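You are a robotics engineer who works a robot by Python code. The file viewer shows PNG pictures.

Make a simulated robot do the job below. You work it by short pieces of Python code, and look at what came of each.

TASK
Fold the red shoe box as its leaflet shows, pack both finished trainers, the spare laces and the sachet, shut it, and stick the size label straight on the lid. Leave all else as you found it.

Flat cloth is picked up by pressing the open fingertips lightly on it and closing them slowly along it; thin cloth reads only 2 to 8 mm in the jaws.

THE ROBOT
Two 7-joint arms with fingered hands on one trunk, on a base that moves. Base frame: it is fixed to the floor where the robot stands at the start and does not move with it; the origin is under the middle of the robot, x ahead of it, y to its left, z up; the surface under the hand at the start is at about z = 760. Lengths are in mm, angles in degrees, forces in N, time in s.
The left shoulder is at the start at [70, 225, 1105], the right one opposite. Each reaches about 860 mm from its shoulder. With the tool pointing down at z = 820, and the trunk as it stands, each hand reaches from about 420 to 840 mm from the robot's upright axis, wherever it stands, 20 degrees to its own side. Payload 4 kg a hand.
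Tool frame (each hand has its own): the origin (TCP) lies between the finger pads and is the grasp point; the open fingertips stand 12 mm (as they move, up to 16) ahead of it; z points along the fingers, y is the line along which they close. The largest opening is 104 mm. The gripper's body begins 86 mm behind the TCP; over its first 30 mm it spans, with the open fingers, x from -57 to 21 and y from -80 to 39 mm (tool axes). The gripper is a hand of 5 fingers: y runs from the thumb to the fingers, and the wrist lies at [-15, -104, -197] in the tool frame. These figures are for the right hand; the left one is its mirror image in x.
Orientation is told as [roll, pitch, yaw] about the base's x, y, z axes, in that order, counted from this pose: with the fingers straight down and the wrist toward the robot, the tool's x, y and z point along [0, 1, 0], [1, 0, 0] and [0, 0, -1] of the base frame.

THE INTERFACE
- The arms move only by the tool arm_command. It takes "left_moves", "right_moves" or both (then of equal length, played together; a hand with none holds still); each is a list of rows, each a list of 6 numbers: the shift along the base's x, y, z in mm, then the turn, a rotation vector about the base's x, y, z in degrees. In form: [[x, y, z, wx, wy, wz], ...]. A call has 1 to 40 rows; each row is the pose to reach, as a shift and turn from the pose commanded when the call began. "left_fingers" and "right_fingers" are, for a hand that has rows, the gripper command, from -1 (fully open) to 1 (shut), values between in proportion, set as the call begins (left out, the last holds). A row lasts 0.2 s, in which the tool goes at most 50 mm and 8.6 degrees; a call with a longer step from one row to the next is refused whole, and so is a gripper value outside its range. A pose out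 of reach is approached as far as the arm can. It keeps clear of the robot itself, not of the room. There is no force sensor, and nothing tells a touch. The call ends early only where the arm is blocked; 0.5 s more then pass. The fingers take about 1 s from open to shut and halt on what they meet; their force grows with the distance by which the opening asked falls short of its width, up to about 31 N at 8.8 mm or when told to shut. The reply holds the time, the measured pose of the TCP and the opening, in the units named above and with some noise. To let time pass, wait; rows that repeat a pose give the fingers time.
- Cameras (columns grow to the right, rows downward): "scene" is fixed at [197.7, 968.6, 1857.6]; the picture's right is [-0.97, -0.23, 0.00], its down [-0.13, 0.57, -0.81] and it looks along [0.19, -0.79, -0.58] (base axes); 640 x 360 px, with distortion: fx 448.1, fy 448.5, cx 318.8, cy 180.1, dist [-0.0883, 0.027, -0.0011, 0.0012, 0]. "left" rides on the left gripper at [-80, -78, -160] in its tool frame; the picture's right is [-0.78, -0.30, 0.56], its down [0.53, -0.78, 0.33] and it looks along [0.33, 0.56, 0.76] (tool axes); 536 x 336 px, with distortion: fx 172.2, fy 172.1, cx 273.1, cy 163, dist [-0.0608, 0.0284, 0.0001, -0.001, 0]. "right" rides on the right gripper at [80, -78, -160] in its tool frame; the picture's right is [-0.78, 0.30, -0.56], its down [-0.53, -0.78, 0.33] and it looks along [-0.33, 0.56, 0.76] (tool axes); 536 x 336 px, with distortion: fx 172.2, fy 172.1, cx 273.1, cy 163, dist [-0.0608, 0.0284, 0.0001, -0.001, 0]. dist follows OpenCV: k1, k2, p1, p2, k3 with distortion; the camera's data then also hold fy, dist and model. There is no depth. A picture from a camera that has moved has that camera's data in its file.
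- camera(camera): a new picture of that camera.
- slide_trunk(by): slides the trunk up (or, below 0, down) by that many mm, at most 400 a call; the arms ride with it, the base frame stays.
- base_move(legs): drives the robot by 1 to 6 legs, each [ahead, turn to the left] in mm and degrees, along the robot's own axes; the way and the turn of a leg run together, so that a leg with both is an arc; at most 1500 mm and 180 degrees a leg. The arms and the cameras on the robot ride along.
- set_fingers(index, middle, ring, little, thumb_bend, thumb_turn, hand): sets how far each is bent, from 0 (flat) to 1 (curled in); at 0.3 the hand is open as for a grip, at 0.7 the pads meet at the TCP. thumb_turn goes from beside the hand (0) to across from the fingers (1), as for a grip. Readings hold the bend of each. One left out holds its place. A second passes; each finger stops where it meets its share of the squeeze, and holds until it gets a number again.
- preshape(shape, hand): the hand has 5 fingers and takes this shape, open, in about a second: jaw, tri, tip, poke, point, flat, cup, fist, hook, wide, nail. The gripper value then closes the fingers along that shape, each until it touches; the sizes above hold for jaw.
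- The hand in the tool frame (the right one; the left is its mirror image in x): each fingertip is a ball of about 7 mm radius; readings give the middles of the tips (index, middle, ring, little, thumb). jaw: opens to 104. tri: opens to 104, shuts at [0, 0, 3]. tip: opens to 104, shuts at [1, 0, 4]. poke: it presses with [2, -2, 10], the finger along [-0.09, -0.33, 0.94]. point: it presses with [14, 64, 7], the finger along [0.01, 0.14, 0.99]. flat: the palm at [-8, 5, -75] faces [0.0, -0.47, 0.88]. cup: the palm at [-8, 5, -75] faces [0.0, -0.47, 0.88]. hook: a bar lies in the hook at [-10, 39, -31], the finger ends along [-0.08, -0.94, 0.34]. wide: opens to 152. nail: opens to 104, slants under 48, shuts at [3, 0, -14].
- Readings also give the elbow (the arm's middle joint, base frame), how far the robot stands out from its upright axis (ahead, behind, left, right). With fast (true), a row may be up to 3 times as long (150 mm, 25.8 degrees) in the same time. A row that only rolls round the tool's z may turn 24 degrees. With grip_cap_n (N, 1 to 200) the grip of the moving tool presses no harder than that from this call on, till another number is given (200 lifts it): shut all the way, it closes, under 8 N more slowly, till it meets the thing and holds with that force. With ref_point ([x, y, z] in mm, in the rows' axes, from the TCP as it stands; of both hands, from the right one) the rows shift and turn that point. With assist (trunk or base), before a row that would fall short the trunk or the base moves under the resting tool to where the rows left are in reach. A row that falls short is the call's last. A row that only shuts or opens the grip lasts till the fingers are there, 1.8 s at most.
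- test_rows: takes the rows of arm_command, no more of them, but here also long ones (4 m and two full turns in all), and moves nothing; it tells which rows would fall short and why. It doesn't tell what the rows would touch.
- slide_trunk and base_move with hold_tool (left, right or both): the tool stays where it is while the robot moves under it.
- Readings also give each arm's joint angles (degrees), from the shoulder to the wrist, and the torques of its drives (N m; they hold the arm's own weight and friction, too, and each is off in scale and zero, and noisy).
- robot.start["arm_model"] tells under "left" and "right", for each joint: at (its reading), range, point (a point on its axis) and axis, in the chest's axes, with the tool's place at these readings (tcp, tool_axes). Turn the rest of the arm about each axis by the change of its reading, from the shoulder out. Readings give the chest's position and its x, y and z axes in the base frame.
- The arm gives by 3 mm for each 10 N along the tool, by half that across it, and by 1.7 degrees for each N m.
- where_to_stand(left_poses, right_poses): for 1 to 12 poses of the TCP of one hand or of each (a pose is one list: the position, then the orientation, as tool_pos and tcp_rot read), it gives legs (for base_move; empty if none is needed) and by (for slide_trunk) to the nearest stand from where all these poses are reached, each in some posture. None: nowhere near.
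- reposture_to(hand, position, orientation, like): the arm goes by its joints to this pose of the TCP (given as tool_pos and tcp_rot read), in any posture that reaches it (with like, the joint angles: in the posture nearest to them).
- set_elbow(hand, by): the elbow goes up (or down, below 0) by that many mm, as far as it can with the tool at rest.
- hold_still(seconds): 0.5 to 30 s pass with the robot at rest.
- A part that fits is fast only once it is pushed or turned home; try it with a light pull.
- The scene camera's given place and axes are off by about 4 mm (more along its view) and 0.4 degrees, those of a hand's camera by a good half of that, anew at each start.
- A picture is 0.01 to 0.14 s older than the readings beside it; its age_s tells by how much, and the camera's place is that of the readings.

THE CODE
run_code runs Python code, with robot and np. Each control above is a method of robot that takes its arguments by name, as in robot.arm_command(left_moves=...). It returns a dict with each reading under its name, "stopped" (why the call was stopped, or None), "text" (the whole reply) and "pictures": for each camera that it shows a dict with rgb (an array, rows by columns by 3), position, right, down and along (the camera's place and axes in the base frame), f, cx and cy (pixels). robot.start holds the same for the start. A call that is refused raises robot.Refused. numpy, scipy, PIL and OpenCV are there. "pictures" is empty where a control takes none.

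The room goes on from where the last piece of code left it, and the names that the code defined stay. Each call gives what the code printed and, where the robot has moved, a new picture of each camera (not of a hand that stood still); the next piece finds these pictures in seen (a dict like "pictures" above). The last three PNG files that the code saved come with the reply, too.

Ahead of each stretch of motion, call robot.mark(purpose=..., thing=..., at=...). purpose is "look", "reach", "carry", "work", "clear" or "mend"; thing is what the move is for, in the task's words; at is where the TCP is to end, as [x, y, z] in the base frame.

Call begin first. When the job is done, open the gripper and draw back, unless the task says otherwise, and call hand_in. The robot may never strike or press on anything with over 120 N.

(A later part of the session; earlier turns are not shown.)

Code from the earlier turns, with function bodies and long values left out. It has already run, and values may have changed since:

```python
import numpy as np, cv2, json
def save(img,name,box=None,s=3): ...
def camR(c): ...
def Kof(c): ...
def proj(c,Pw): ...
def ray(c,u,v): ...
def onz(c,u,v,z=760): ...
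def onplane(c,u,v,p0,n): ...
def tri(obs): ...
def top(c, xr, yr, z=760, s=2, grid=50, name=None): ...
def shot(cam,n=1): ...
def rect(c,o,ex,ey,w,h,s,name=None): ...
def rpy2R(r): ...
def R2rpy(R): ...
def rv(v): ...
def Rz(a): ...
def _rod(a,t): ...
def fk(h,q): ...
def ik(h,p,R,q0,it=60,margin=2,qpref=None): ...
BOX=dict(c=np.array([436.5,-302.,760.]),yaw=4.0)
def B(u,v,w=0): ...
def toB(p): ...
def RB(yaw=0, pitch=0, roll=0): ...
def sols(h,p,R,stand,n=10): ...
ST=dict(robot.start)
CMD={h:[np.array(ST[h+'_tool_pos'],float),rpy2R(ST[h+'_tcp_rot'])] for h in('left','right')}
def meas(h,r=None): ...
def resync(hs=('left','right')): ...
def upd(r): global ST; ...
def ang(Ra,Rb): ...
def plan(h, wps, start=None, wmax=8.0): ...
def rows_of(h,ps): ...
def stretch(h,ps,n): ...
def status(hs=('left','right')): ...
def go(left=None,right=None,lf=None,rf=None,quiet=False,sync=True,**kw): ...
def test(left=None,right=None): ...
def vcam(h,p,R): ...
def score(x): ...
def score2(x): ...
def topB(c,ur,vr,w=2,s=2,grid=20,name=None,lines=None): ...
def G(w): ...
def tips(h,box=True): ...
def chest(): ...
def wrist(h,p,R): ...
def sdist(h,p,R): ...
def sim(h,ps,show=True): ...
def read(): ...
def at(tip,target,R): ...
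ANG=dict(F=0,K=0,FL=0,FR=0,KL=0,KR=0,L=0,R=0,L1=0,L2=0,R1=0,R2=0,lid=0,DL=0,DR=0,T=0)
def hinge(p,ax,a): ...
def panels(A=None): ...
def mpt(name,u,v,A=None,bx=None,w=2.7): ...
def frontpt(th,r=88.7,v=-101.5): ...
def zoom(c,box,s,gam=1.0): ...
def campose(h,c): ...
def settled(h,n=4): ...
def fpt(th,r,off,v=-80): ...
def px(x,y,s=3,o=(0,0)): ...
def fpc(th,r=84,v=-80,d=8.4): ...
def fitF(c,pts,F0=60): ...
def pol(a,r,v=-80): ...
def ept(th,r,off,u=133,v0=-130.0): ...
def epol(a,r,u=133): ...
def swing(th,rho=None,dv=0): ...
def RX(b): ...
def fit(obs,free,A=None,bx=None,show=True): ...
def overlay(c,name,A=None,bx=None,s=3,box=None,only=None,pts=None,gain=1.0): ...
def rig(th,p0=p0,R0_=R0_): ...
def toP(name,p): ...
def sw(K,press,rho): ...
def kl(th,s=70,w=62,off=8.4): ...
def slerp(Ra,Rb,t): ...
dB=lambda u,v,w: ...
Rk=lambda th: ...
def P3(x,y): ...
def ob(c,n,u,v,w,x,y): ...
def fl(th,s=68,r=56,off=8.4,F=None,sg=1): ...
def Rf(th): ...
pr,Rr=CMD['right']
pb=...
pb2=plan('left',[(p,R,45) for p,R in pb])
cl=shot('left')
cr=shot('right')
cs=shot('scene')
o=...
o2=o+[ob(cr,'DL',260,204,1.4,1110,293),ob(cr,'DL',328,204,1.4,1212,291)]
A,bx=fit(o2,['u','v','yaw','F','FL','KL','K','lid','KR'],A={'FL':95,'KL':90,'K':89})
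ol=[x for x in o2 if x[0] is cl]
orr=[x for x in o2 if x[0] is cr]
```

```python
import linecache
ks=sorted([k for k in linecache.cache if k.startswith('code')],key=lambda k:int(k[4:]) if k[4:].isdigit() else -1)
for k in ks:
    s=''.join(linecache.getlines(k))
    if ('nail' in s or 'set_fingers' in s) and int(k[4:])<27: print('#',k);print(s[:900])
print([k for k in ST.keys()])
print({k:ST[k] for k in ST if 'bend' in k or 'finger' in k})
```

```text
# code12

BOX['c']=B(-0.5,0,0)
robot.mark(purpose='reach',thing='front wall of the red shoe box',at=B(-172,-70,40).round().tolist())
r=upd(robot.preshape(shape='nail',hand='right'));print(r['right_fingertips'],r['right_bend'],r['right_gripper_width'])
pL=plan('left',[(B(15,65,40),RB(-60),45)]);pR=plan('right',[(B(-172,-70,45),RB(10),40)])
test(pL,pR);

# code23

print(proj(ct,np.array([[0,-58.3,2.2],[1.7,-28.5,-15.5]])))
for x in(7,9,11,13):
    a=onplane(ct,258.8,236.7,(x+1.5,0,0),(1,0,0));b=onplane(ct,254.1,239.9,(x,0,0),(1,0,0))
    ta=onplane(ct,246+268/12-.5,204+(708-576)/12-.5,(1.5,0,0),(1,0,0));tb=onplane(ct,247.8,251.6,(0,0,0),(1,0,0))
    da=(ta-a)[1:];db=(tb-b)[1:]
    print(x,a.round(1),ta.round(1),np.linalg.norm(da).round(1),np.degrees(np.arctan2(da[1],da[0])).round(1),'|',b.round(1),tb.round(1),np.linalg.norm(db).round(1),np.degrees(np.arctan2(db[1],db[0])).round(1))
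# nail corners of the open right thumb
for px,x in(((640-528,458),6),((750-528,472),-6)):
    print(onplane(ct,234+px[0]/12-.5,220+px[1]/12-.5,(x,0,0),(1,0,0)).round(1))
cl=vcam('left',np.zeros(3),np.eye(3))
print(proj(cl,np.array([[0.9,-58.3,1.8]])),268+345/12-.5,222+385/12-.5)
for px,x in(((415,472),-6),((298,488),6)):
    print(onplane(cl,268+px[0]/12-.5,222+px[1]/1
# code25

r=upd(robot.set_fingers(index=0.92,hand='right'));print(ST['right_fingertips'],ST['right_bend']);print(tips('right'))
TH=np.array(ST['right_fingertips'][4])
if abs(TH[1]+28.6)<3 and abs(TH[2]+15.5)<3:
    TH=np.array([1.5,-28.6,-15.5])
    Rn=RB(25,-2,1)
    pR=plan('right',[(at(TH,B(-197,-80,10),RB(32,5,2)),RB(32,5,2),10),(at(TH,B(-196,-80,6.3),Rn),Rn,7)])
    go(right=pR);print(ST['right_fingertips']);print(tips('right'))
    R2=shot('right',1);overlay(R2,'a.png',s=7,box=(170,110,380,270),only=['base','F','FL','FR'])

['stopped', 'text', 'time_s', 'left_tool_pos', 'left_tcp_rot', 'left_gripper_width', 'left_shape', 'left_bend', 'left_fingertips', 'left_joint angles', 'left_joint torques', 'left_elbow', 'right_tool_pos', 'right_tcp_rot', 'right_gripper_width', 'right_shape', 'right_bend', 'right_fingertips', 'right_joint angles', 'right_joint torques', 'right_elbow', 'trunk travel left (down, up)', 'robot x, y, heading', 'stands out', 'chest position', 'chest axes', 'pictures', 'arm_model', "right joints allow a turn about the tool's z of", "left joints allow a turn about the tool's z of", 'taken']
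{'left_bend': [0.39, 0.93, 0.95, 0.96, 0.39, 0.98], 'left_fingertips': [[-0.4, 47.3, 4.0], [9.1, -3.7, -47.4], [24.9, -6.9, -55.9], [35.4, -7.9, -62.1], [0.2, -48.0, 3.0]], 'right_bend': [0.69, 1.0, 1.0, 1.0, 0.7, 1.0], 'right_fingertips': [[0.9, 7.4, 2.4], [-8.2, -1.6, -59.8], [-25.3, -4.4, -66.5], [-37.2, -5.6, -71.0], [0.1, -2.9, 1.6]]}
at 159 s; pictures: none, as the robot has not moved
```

```python
BOX.update(c=np.array([354.0,-297.2,760.]),yaw=-2.7);ANG.update(F=77.5,FL=87,KL=87,K=88.5,lid=-1,KR=104)
BODY=dict(k1=(12,25,-85,12),k2=(-7,27,-88,12),k3=(-27,25,-92,12),k4=(-46,18,-98,12),h1=(0,-15,-115,24),h2=(-35,-15,-118,24),h3=(-15,-60,-152,40),wr=(-15,-104,-197,45),tb=(3,-50,-100,22),tm=(2,-55,-60,16),cam=(80,-78,-160,24))
CURL=dict(p1=(8,32,-38,9),p2=(-9,32,-38,9),p3=(-26,30,-44,9),p4=(-42,24,-55,9),d1=(5,10,-32,8),d2=(-9,10,-32,8),d3=(-25,8,-38,8),d4=(-38,5,-48,8),t1=(3,-3,-47,7),t2=(-9,-3,-47,7))
def polyd(q,pl):
    pl=np.array(pl,np.float32);d=-cv2.pointPolygonTest(pl.reshape(-1,1,2),(float(q[0]),float(q[1])),True)
    return np.hypot(max(d,0),q[2]-1.4)-1.35
def clear(h,p,R,sph,A=None,only=None,skip=(),bx=None):
    bx=bx or BOX;pn=panels(A);best=(1e9,)
    for k,(x,y,z,r) in sph.items():
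        P=p+R@np.array([x if h=='right' else -x,y,z]);qb=np.r_[(P-bx['c'])@Rz(bx['yaw']),1]
        for n,(M,pl) in pn.items():
            if n.startswith('slot') or n in skip or (only and n not in only): continue
            d=polyd((np.linalg.inv(M)@qb)[:3],pl)-r
            if d<best[0]: best=(round(float(d)),k,n)
    return best
def side(al,ga,d,off,u,sg=1):
    # ball centre on the outer face of the inner wall, d from the spine
    a,g=np.radians(al),np.radians(ga);b=a+g
    x=92*np.cos(a)+6*np.cos(a+g/2)+d*np.cos(b)+off*np.sin(b);w=1.4+92*np.sin(a)+6*np.sin(a+g/2)+d*np.sin(b)-off*np.cos(b)
    return B(u,sg*(133+x),w)
THL=np.array([-1.5,-28.6,-15.5]);RN=RB(-65,-2,-1)
U0=77
lift=[(at(THL,B(U0,322+dv,w),RN),RN) for dv,w in[(10,6.3),(6,6.3),(3,6.3),(1.5,7),(1,11),(0,16),(-1,20)]]
seq=[(8,6,90,4.2,(-66,3,2)),(12,10,87,5,(-69,8,6)),(17,14,83,6.5,(-73,13,10)),(22,19,79,8,(-78,17,15)),(28,25,76,8.4,(-84,19,20)),(35,32,74,8.4,(-90,19,25)),(42,39,73,8.4,(-96,17,29)),(49,47,73,8.4,(-101,14,32)),(56,55,73,8.4,(-104,10,33)),(63,63,73,8.4,(-105,6,33)),(69,72,73,8.4,(-105,3,33)),(73,82,73,8.4,(-105,0,33))]
arc=[]
for al,ga,d,off,e in seq:
    R=RB(*e);p=at(THL,side(al,ga,d,off,U0),R);arc.append((p,R));A=dict(L=al,L1=ga/2,L2=ga/2,K=86.5)
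    print(al,ga,toB(p+R@THL).round(),clear('left',p,R,{**BODY,**CURL},A,only=['lid','DL','K','T']),clear('left',p,R,{**BODY,**CURL},A,only=['L','L2','FL','KL','F']),round(ang(R,arc[-2][1]),1) if len(arc)>1 else '')
app=plan('left',[(at(THL,B(0,290,100),RB(-62,0,0)),RB(-62,0,0),45),(at(THL,B(70,335,45),RN),RN,40)])
_=sim('left',app+lift+arc)
# trainer outline from the scene camera
for x,y in[(188,915),(230,968),(330,978),(540,965)]: print(toB(onz(cs,290+(x+.5)/6-.5,150+(y+.5)/6-.5,765)).round())
```

```text
8 6 [ 77. 318.  33.] (76, 'k1', 'DL') (13, 'd1', 'L2') 
12 10 [ 77. 311.  50.] (63, 'k2', 'DL') (19, 'd1', 'L2') 6.9
17 14 [ 77. 301.  68.] (52, 'k2', 'DL') (22, 'tm', 'L2') 7.2
22 19 [ 77. 288.  85.] (43, 'p2', 'DL') (19, 'tm', 'L2') 7.3
28 25 [ 77. 271. 104.] (18, 'p3', 'DL') (18, 't1', 'L2') 6.8
35 32 [ 77. 249. 124.] (4, 'p4', 'DL') (13, 't1', 'L2') 6.4
42 39 [ 77. 224. 139.] (2, 'd4', 'DL') (9, 't1', 'L2') 6.4
49 47 [ 77. 196. 150.] (8, 'd4', 'DL') (7, 't1', 'L2') 5.9
56 55 [ 77. 167. 155.] (11, 'd4', 'DL') (8, 't1', 'L2') 5.0
63 63 [ 77. 138. 153.] (12, 'd4', 'lid') (7, 'd1', 'L2') 4.1
69 72 [ 77. 113. 146.] (12, 'd4', 'lid') (8, 'd1', 'L2') 3.0
73 82 [ 77.  95. 133.] (12, 'd4', 'lid') (9, 'd1', 'L2') 3.0
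(301, 0, [51, 50, -80, 131, 44, -54, 20], [166, 313, 1041])
(407, 0, [62, 51, -83, 108, 78, -46, -16], [183, 318, 1076])
(495, 0, [58, 42, -83, 86, 89, -44, -38], [206, 285, 1046])
(494, 0, [58, 42, -84, 86, 88, -44, -36], [209, 281, 1045])
(488, 0, [59, 42, -83, 88, 88, -45, -34], [210, 284, 1051])
(446, 0, [55, 49, -77, 99, 94, -34, -49], [177, 311, 1052])
(417, 0, [55, 48, -73, 106, 98, -31, -65], [180, 308, 1049])
(410, 0, [63, 37, -79, 108, 83, -37, -58], [237, 261, 1060])
(431, 0, [66, 22, -85, 103, 64, -43, -42], [281, 187, 1056])
(431, 0, [66, 22, -85, 103, 64, -43, -42], [281, 187, 1056])
[ 22. 403.   5.]
[ -7. 429.   5.]
[-56. 421.   5.]
[-155.  385.    5.]
at 159 s; pictures: none, as the robot has not moved
```

```python
pr,Rr=CMD['right']
robot.mark(purpose='reach',thing='red shoe box: left side wall',at=lift[0][0].round().tolist())
app=plan('left',[(at(THL,B(0,290,95),RB(-62,0,0)),RB(-62,0,0),45),(at(THL,B(72,334,35),RN),RN,40)])
go(left=app,right=[(pr+dB(1.5,0,0.8),Rr),(pr+dB(3,0,1.5),Rr)],lf=G(40),sync=False)
print(np.round(ST['left_fingertips'],1),ST['left_bend'])
upd(robot.set_fingers(index=0.92,hand='left'));print(np.round(ST['left_fingertips'],1),ST['left_bend']);print(tips('left'))
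cl=shot('left',2);cr=shot('right');overlay(cl,'l.png',s=3,A={'K':86.5},gain=1.2);overlay(cr,'r.png',s=3,A={'K':86.5},gain=1.2)
```

```text
left box [ 86.1 306.3  17.6] pos [454.4   4.7 777.6] rpy [-1.1, 1.6, -67.5] err [ 1.1 -2.8 -0.9] 0.5 w 39.0 q [58, 44, -81, 90, 88, -47, -35] elb [201, 296, 1050]
right box [  17.7 -118.    56.3] pos [ 366.1 -415.9  816.3] rpy [-40.0, 0.6, 88.2] err [-0.5  1.7  2.1] 0.5 w 1.8 q [-8, 84, -34, 127, 40, -10, -36] elb [66, -713, 1134]
[[ -1.7  26.7 -13.7]
 [  9.4  -3.5 -46.8]
 [ 24.9  -6.4 -55.6]
 [ 35.4  -7.9 -62.1]
 [ -2.  -27.9 -14.9]] [0.64, 0.93, 0.95, 0.96, 0.44, 1.0]
[[ -5.4  -5.8 -32.8]
 [  9.4  -3.5 -46.8]
 [ 24.9  -6.4 -55.6]
 [ 35.4  -7.9 -62.1]
 [ -2.  -27.9 -14.9]] [0.86, 0.93, 0.95, 0.96, 0.44, 1.0]
[[ 79.5 308.7  50.6]
 [ 94.3 312.7  64.3]
 [107.3 321.8  72.9]
 [116.3 327.5  79.3]
 [ 72.7 330.5  33.3]]
at 162 s; pictures: scene, left, l.png, r.png
```

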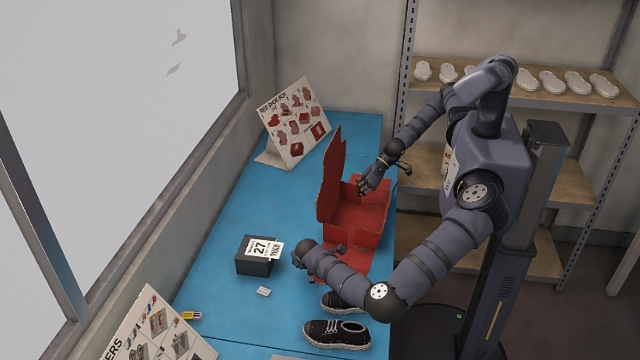

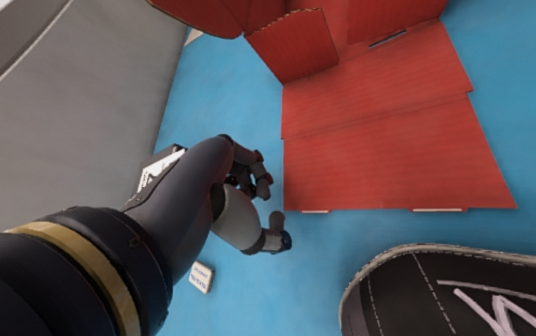

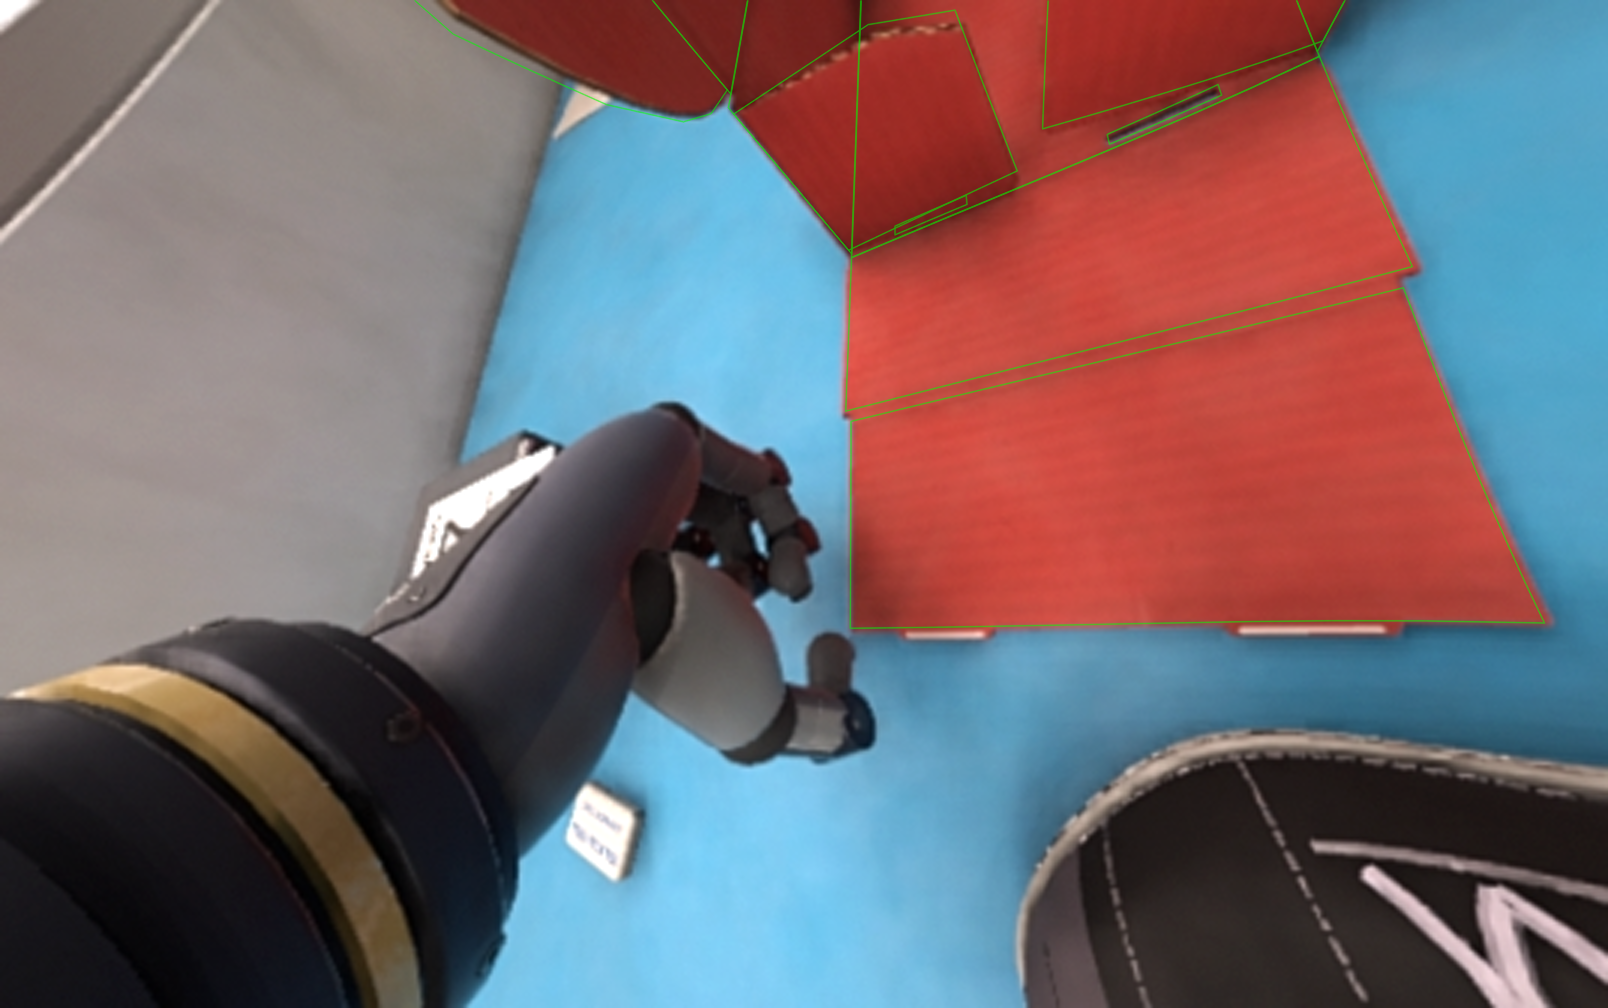

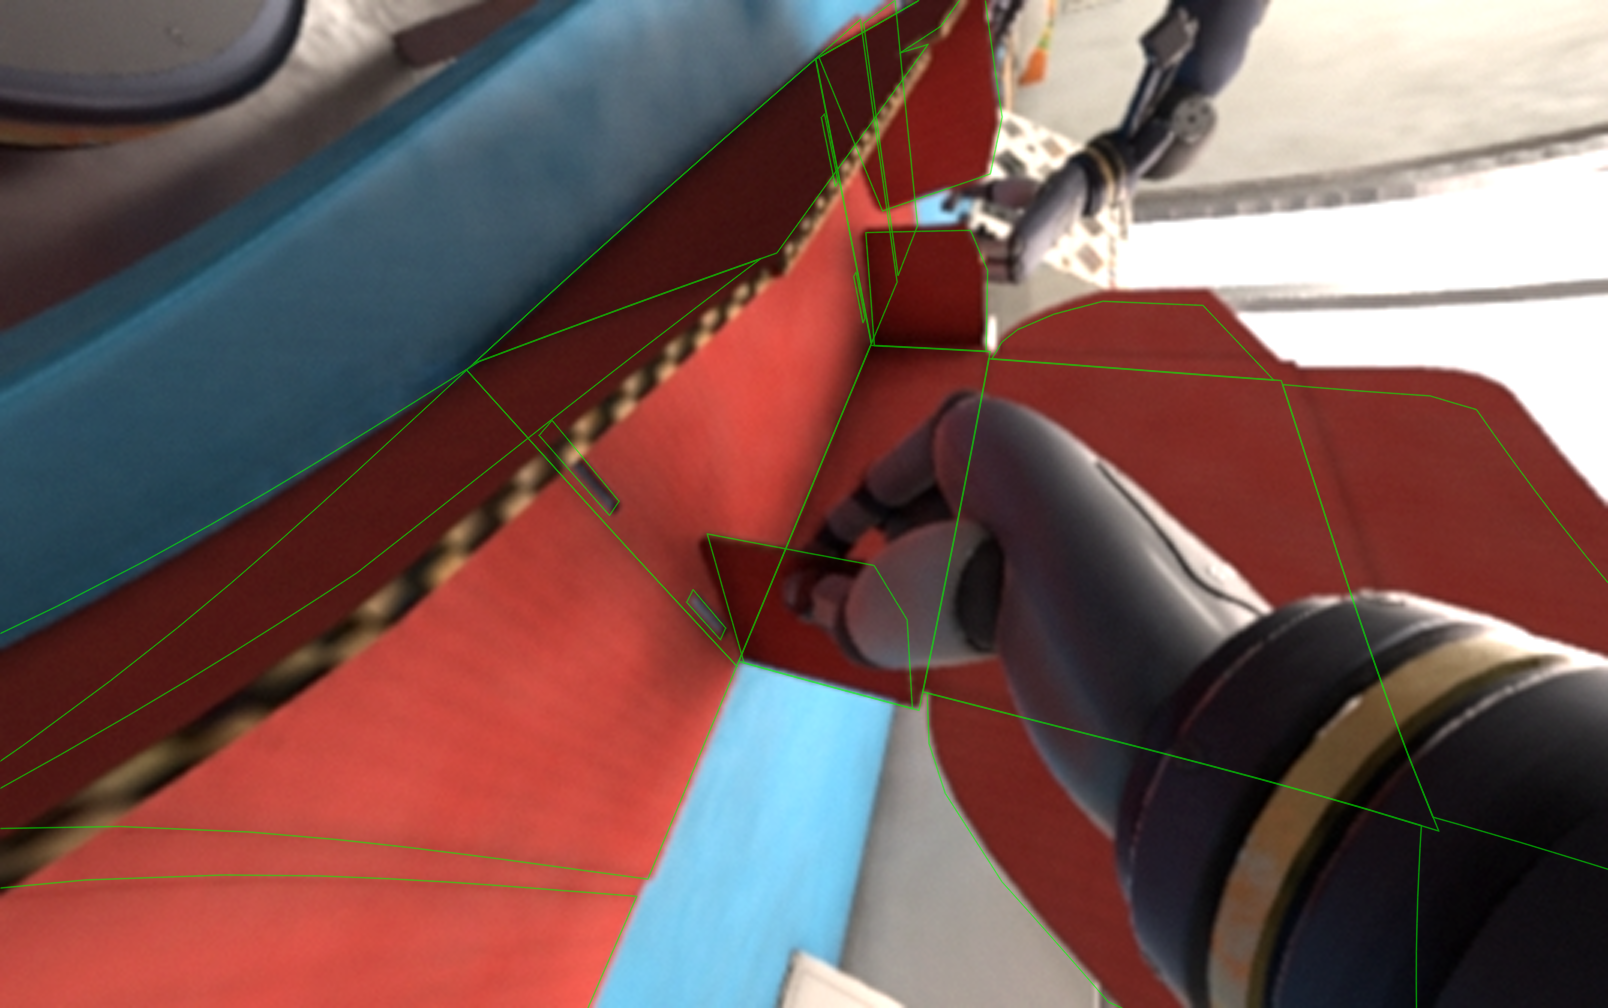

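```python
THL=np.array([-1.8,-28.3,-15.2]);U0=76.5
dn=[(at(THL,B(U0-1.5,336,20),RN),RN),(at(THL,B(U0-0.5,336,10),RN),RN),(at(THL,B(U0,335,6.3),RN),RN)]
lift=[(at(THL,B(U0,322.3+dv,w),RN),RN) for dv,w in[(10,6.3),(6,6.3),(3,6.3),(1.5,7),(1,11),(0,16),(-1,20)]]
robot.mark(purpose='work',thing='red shoe box: left side wall up',at=lift[-1][0].round().tolist())
go(left=dn+lift);print(tips('left')[4]);status(('right',))
cl=shot('left',1);overlay(cl,'l.png',s=3,A={'K':88,'L':4,'L1':2,'L2':2},gain=1.2)
```

```text
left box [ 89.2 296.1   5.7] pos [457.1  -5.6 765.7] rpy [-1.0, 2.1, -67.6] err [-0.4 -0.7  1.9] 0.1 w 17.6 q [59, 42, -82, 89, 87, -46, -34] elb [208, 283, 1048]
[ 77.1 321.6  20.2]
right box [  18.9 -119.1   54.7] pos [ 367.3 -417.1  814.7] rpy [-39.8, 0.7, 88.0] err [0.7 0.5 0.5] 0.3 w 1.8 q [-8, 84, -34, 127, 40, -11, -36] elb [66, -713, 1134]
at 164 s; pictures: scene, left, l.png
```

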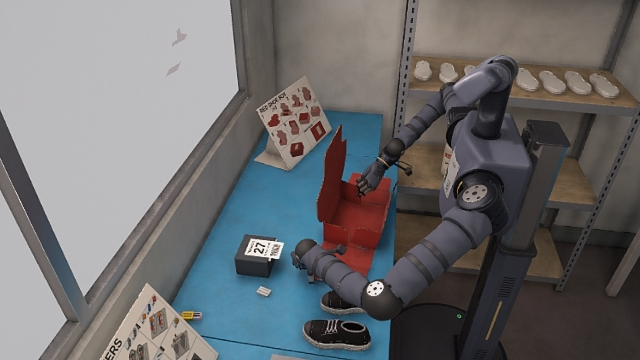

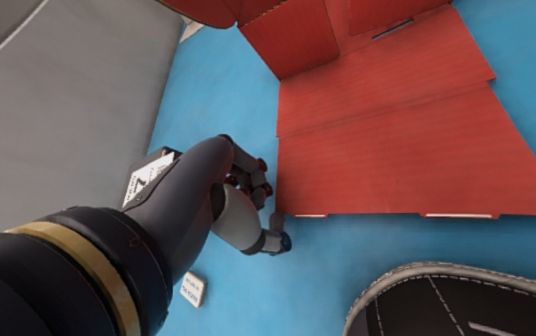

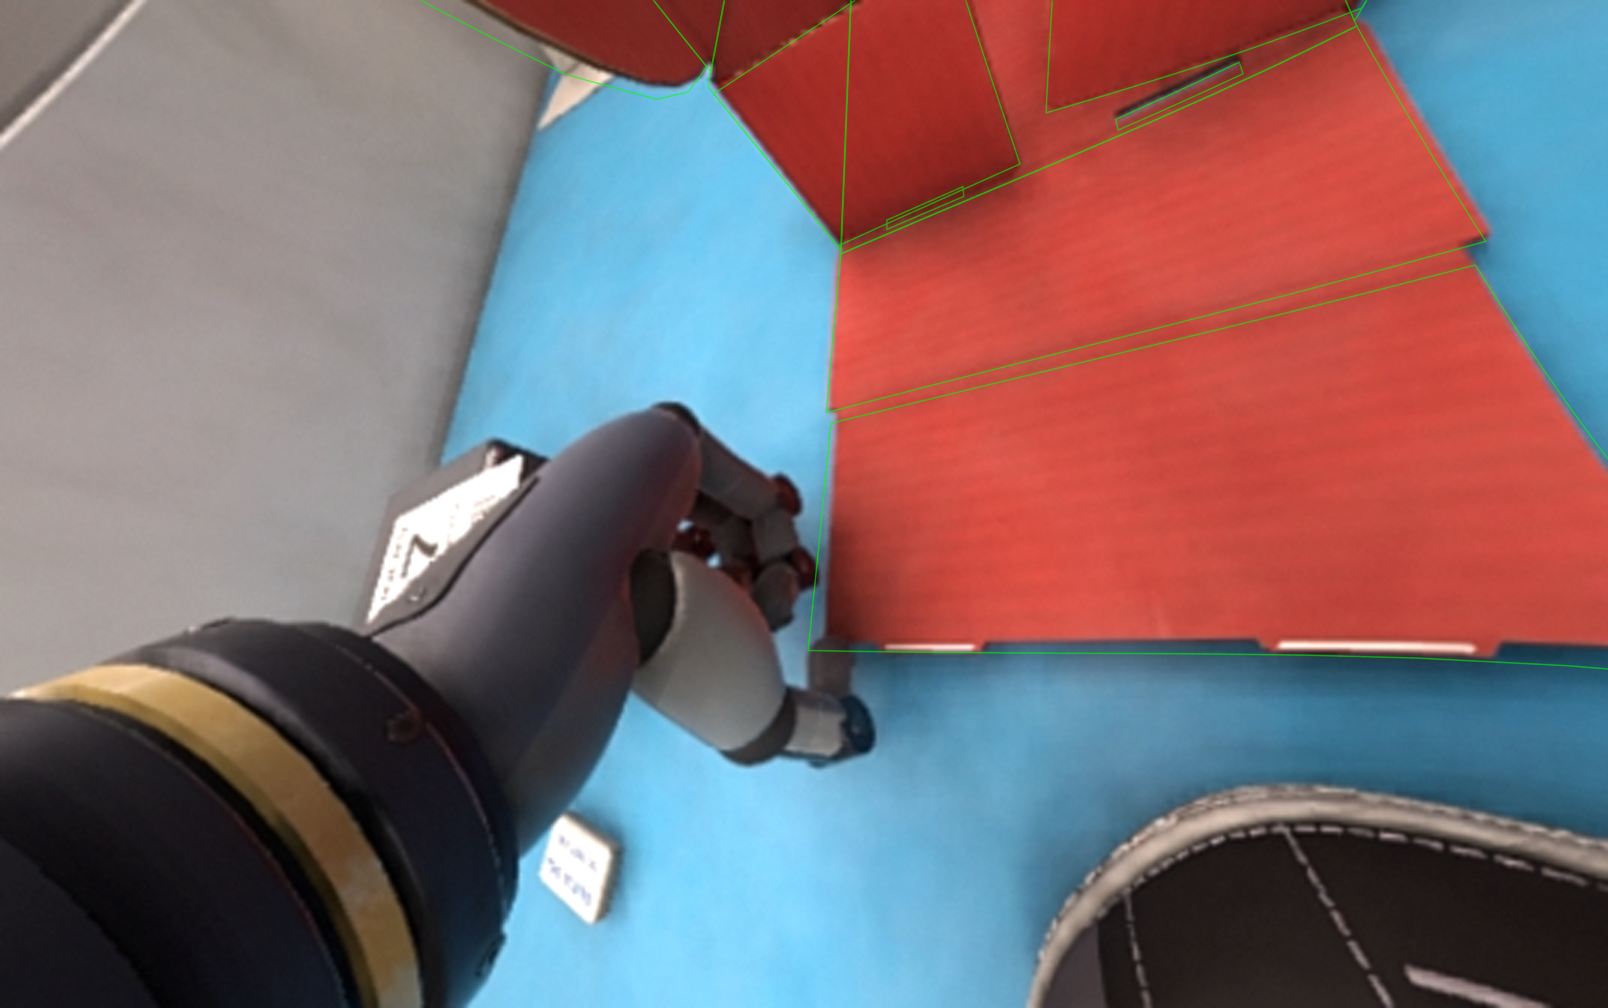

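```python
cr=shot('right',1);cs=shot('scene')
o=[ob(cl,'L',-92,225,1.4,1490,236),ob(cl,'L',92,225,1.4,827,410),ob(cl,'base',92,133,1.4,840,250),ob(cl,'base',-92,133,1.4,1364,22),ob(cl,'base',-30,127,1.4,1118,117),ob(cl,'base',-67,127,1.4,1240,60),
 ob(cl,'L2',86,322,1.4,826,637),ob(cl,'L2',-30,322,1.4,1258,640),ob(cl,'L2',30,322,1.4,990,640),ob(cl,'L2',-67,322,1.4,1500,642),ob(cl,'K',183,130.5,1.4,713,82)]
A,bx=fit(o,['u','v','yaw','L','L1','K'],A={'L':4,'L1':3})
print(toB(mpt('L2',77,322,A,bx,w=0)).round(1))
overlay(cr,'r.png',s=3,A=A,bx=bx,gain=1.2);save(cl['rgb'],'l.png',(240,170,340,260),10);overlay(cs,'s.png',s=6,box=(290,130,440,320),A=A,bx=bx)
```

```text
{'u': -1.0, 'v': -3.9, 'yaw': 0.1, 'L': 2.8, 'L1': 1.2, 'K': 87.7} c [ 352.8 -301.   760. ] yaw -2.6 res [-2.  -1.4  1.5 -1.4  0.9 -1.1 -1.6 -2.7  0.2 -0.4  1.  -0.8 -0.   2.
 -2.9  0.7  0.4  1.1  1.6  1.6 -1.  -1.1]
[ 75.4 318.   11.1]
at 164 s; pictures: r.png, l.png, s.png
```

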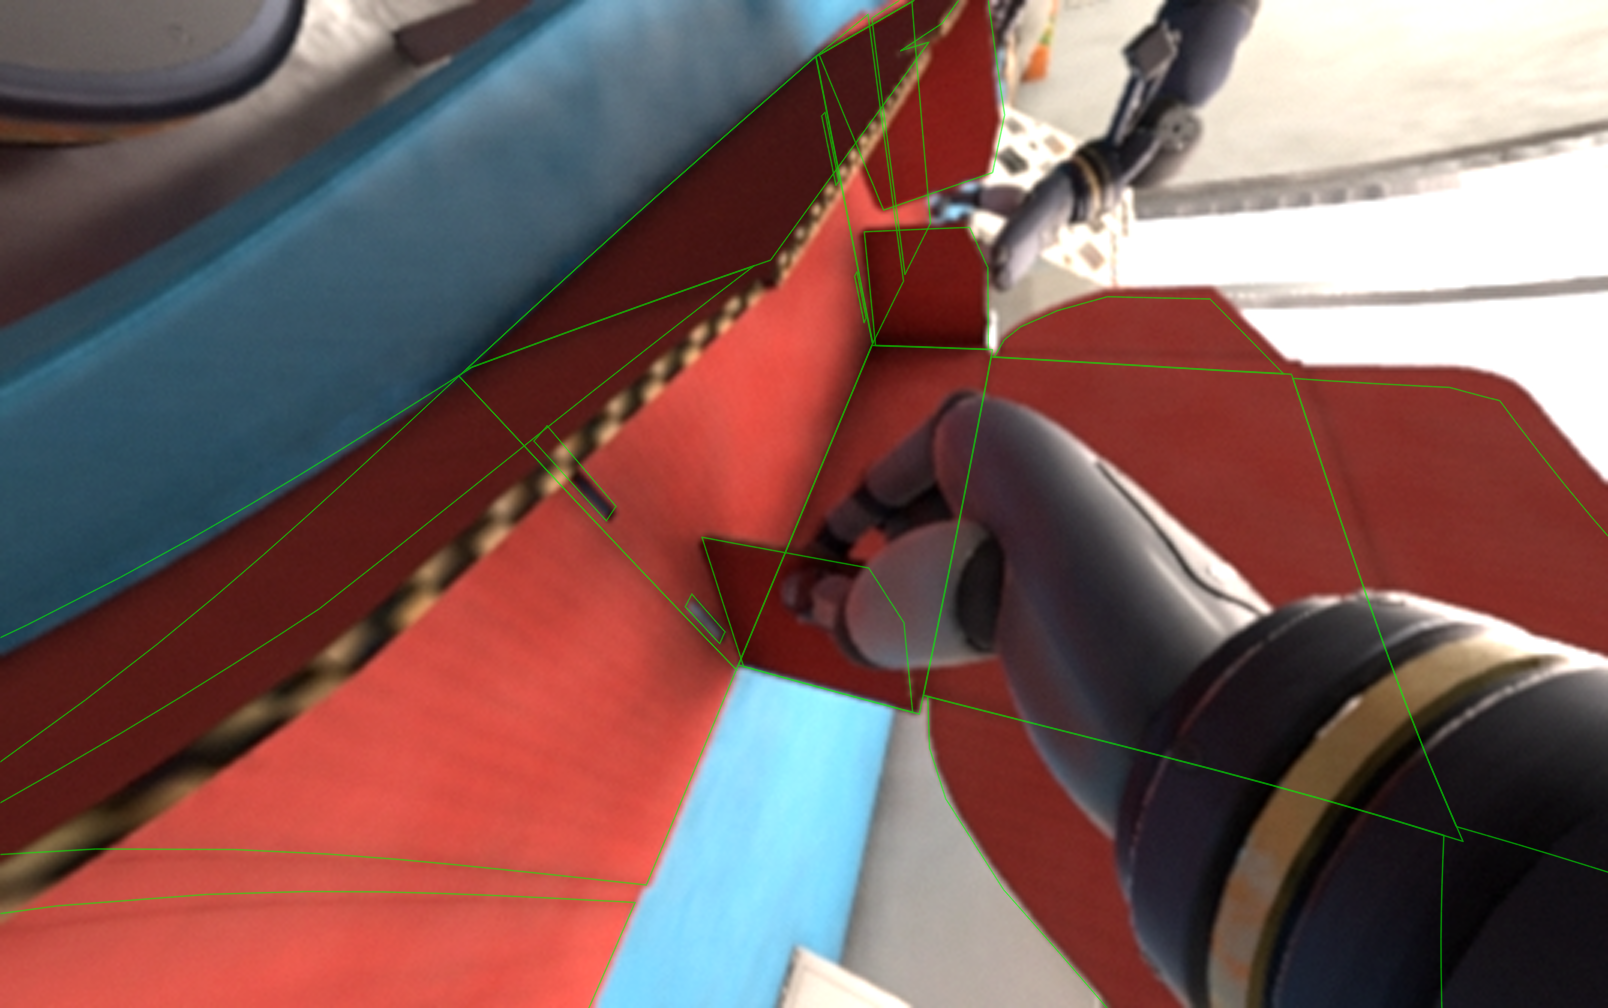

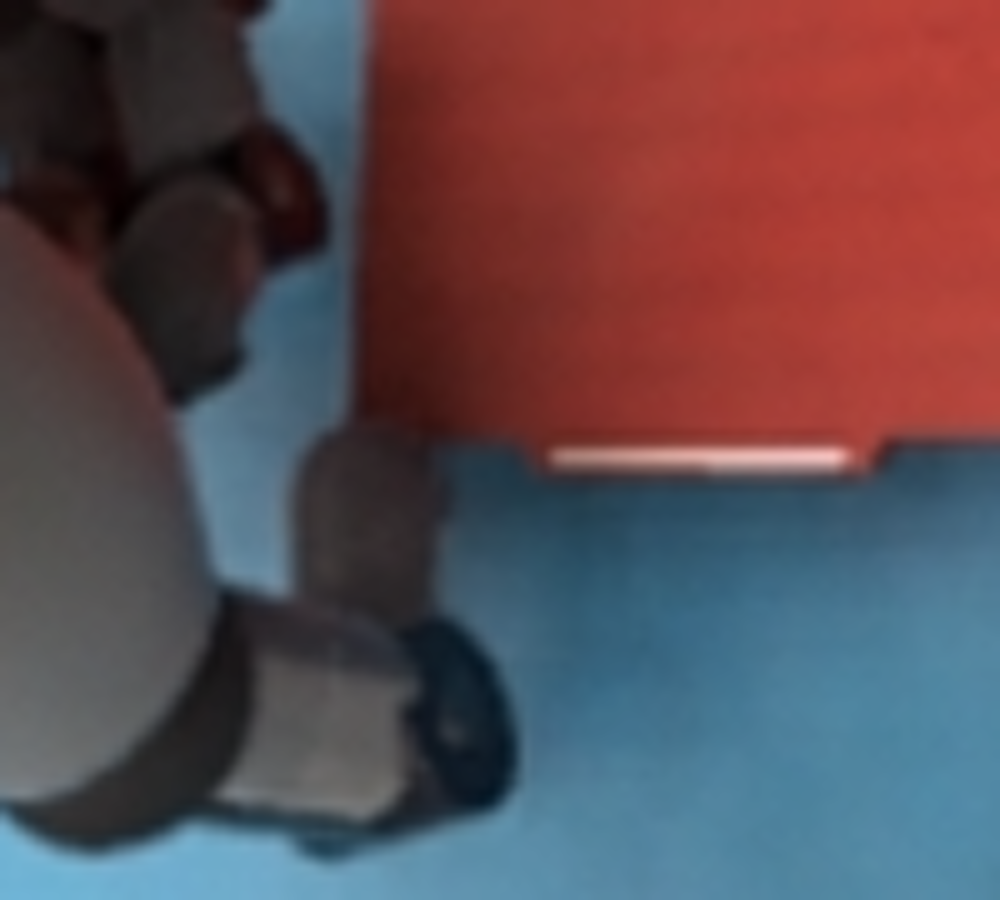

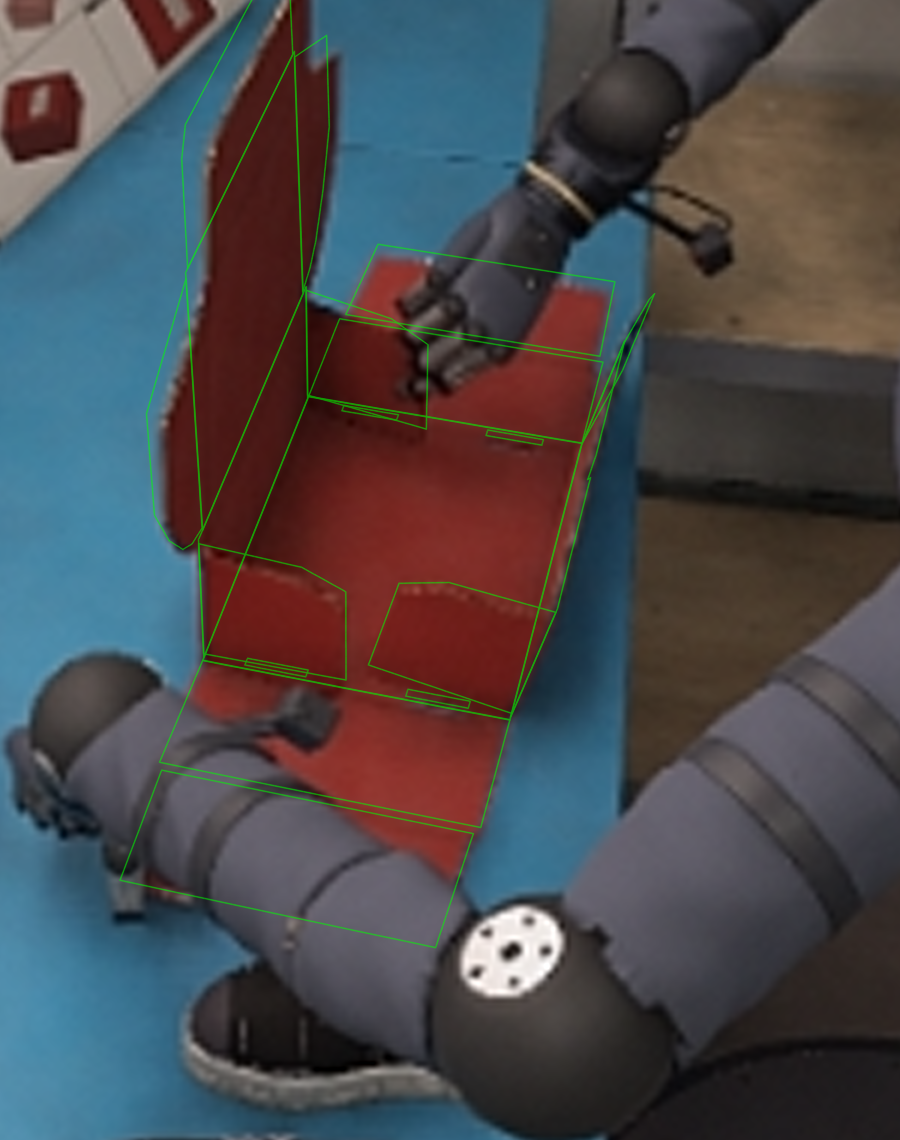

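```python
BOX.update(c=bx['c'].copy(),yaw=bx['yaw']);ANG.update(K=88,lid=0.5)
U0=78
arc=[]
for al,ga,d,pt in [(5,4.5,90.3,0),(8,8.5,89.5,4),(11,13,88.5,8),(14,17,87.5,12),(17,21,86.5,16),(20,26,85.5,20),(24,31,85,25)]:
    R=RB(-65,pt,-1);t=np.radians(pt*.9)
    arc.append((at(THL,side(al,ga,d,0,U0)+dB(0,3.6*np.cos(t)+7.5*np.sin(t),7.5*np.cos(t)-3.6*np.sin(t)),R),R))
print(tips('left')[4],[toB(p+R@THL).round(1) for p,R in arc]);print(clear('left',*arc[-1],{**BODY,**CURL},only=['lid','DL']))
pr,Rr=CMD['right']
go(left=arc,right=[(pr+dB(1,0,1.5),Rr),(pr+dB(2.3,0,3),Rr)],sync=False);print(tips('left')[4])
A={'L':25,'L1':16,'L2':16,'K':86}
cl=shot('left');cr=shot('right');cs=shot('scene');overlay(cl,'l.png',s=3,A=A,gain=1.2);overlay(cr,'r.png',s=3,A=A,gain=1.2);overlay(cs,'s.png',s=6,box=(290,130,440,320),A=A)
```

```text
[ 78.8 325.3  20.2] [array([ 78. , 323.3,  32.6]), array([ 78. , 319.8,  48.2]), array([ 78. , 314.4,  63.7]), array([ 78. , 307.8,  77.7]), array([ 78. , 299.8,  90.7]), array([ 78. , 289.6, 103.7]), array([ 78. , 276.6, 117.8])]
(20, 'p1', 'DL')
left box [ 93.2 247.3 117.5] pos [457.1 -58.2 877.5] rpy [-1.0, -25.1, -67.2] err [ 0.2 -0.9  1.5] 0.4 w 16.6 q [51, 49, -68, 100, 107, -34, -48] elb [167, 312, 1040]
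right box [  22.5 -113.8   58.2] pos [ 370.1 -415.7  818.2] rpy [-39.9, 0.9, 87.9] err [1.1 2.1 1. ] 0.1 w 1.8 q [-6, 84, -35, 127, 42, -11, -37] elb [68, -712, 1134]
[ 79.4 274.8 118.8]
at 166 s; pictures: scene, left, l.png, r.png, s.png
```

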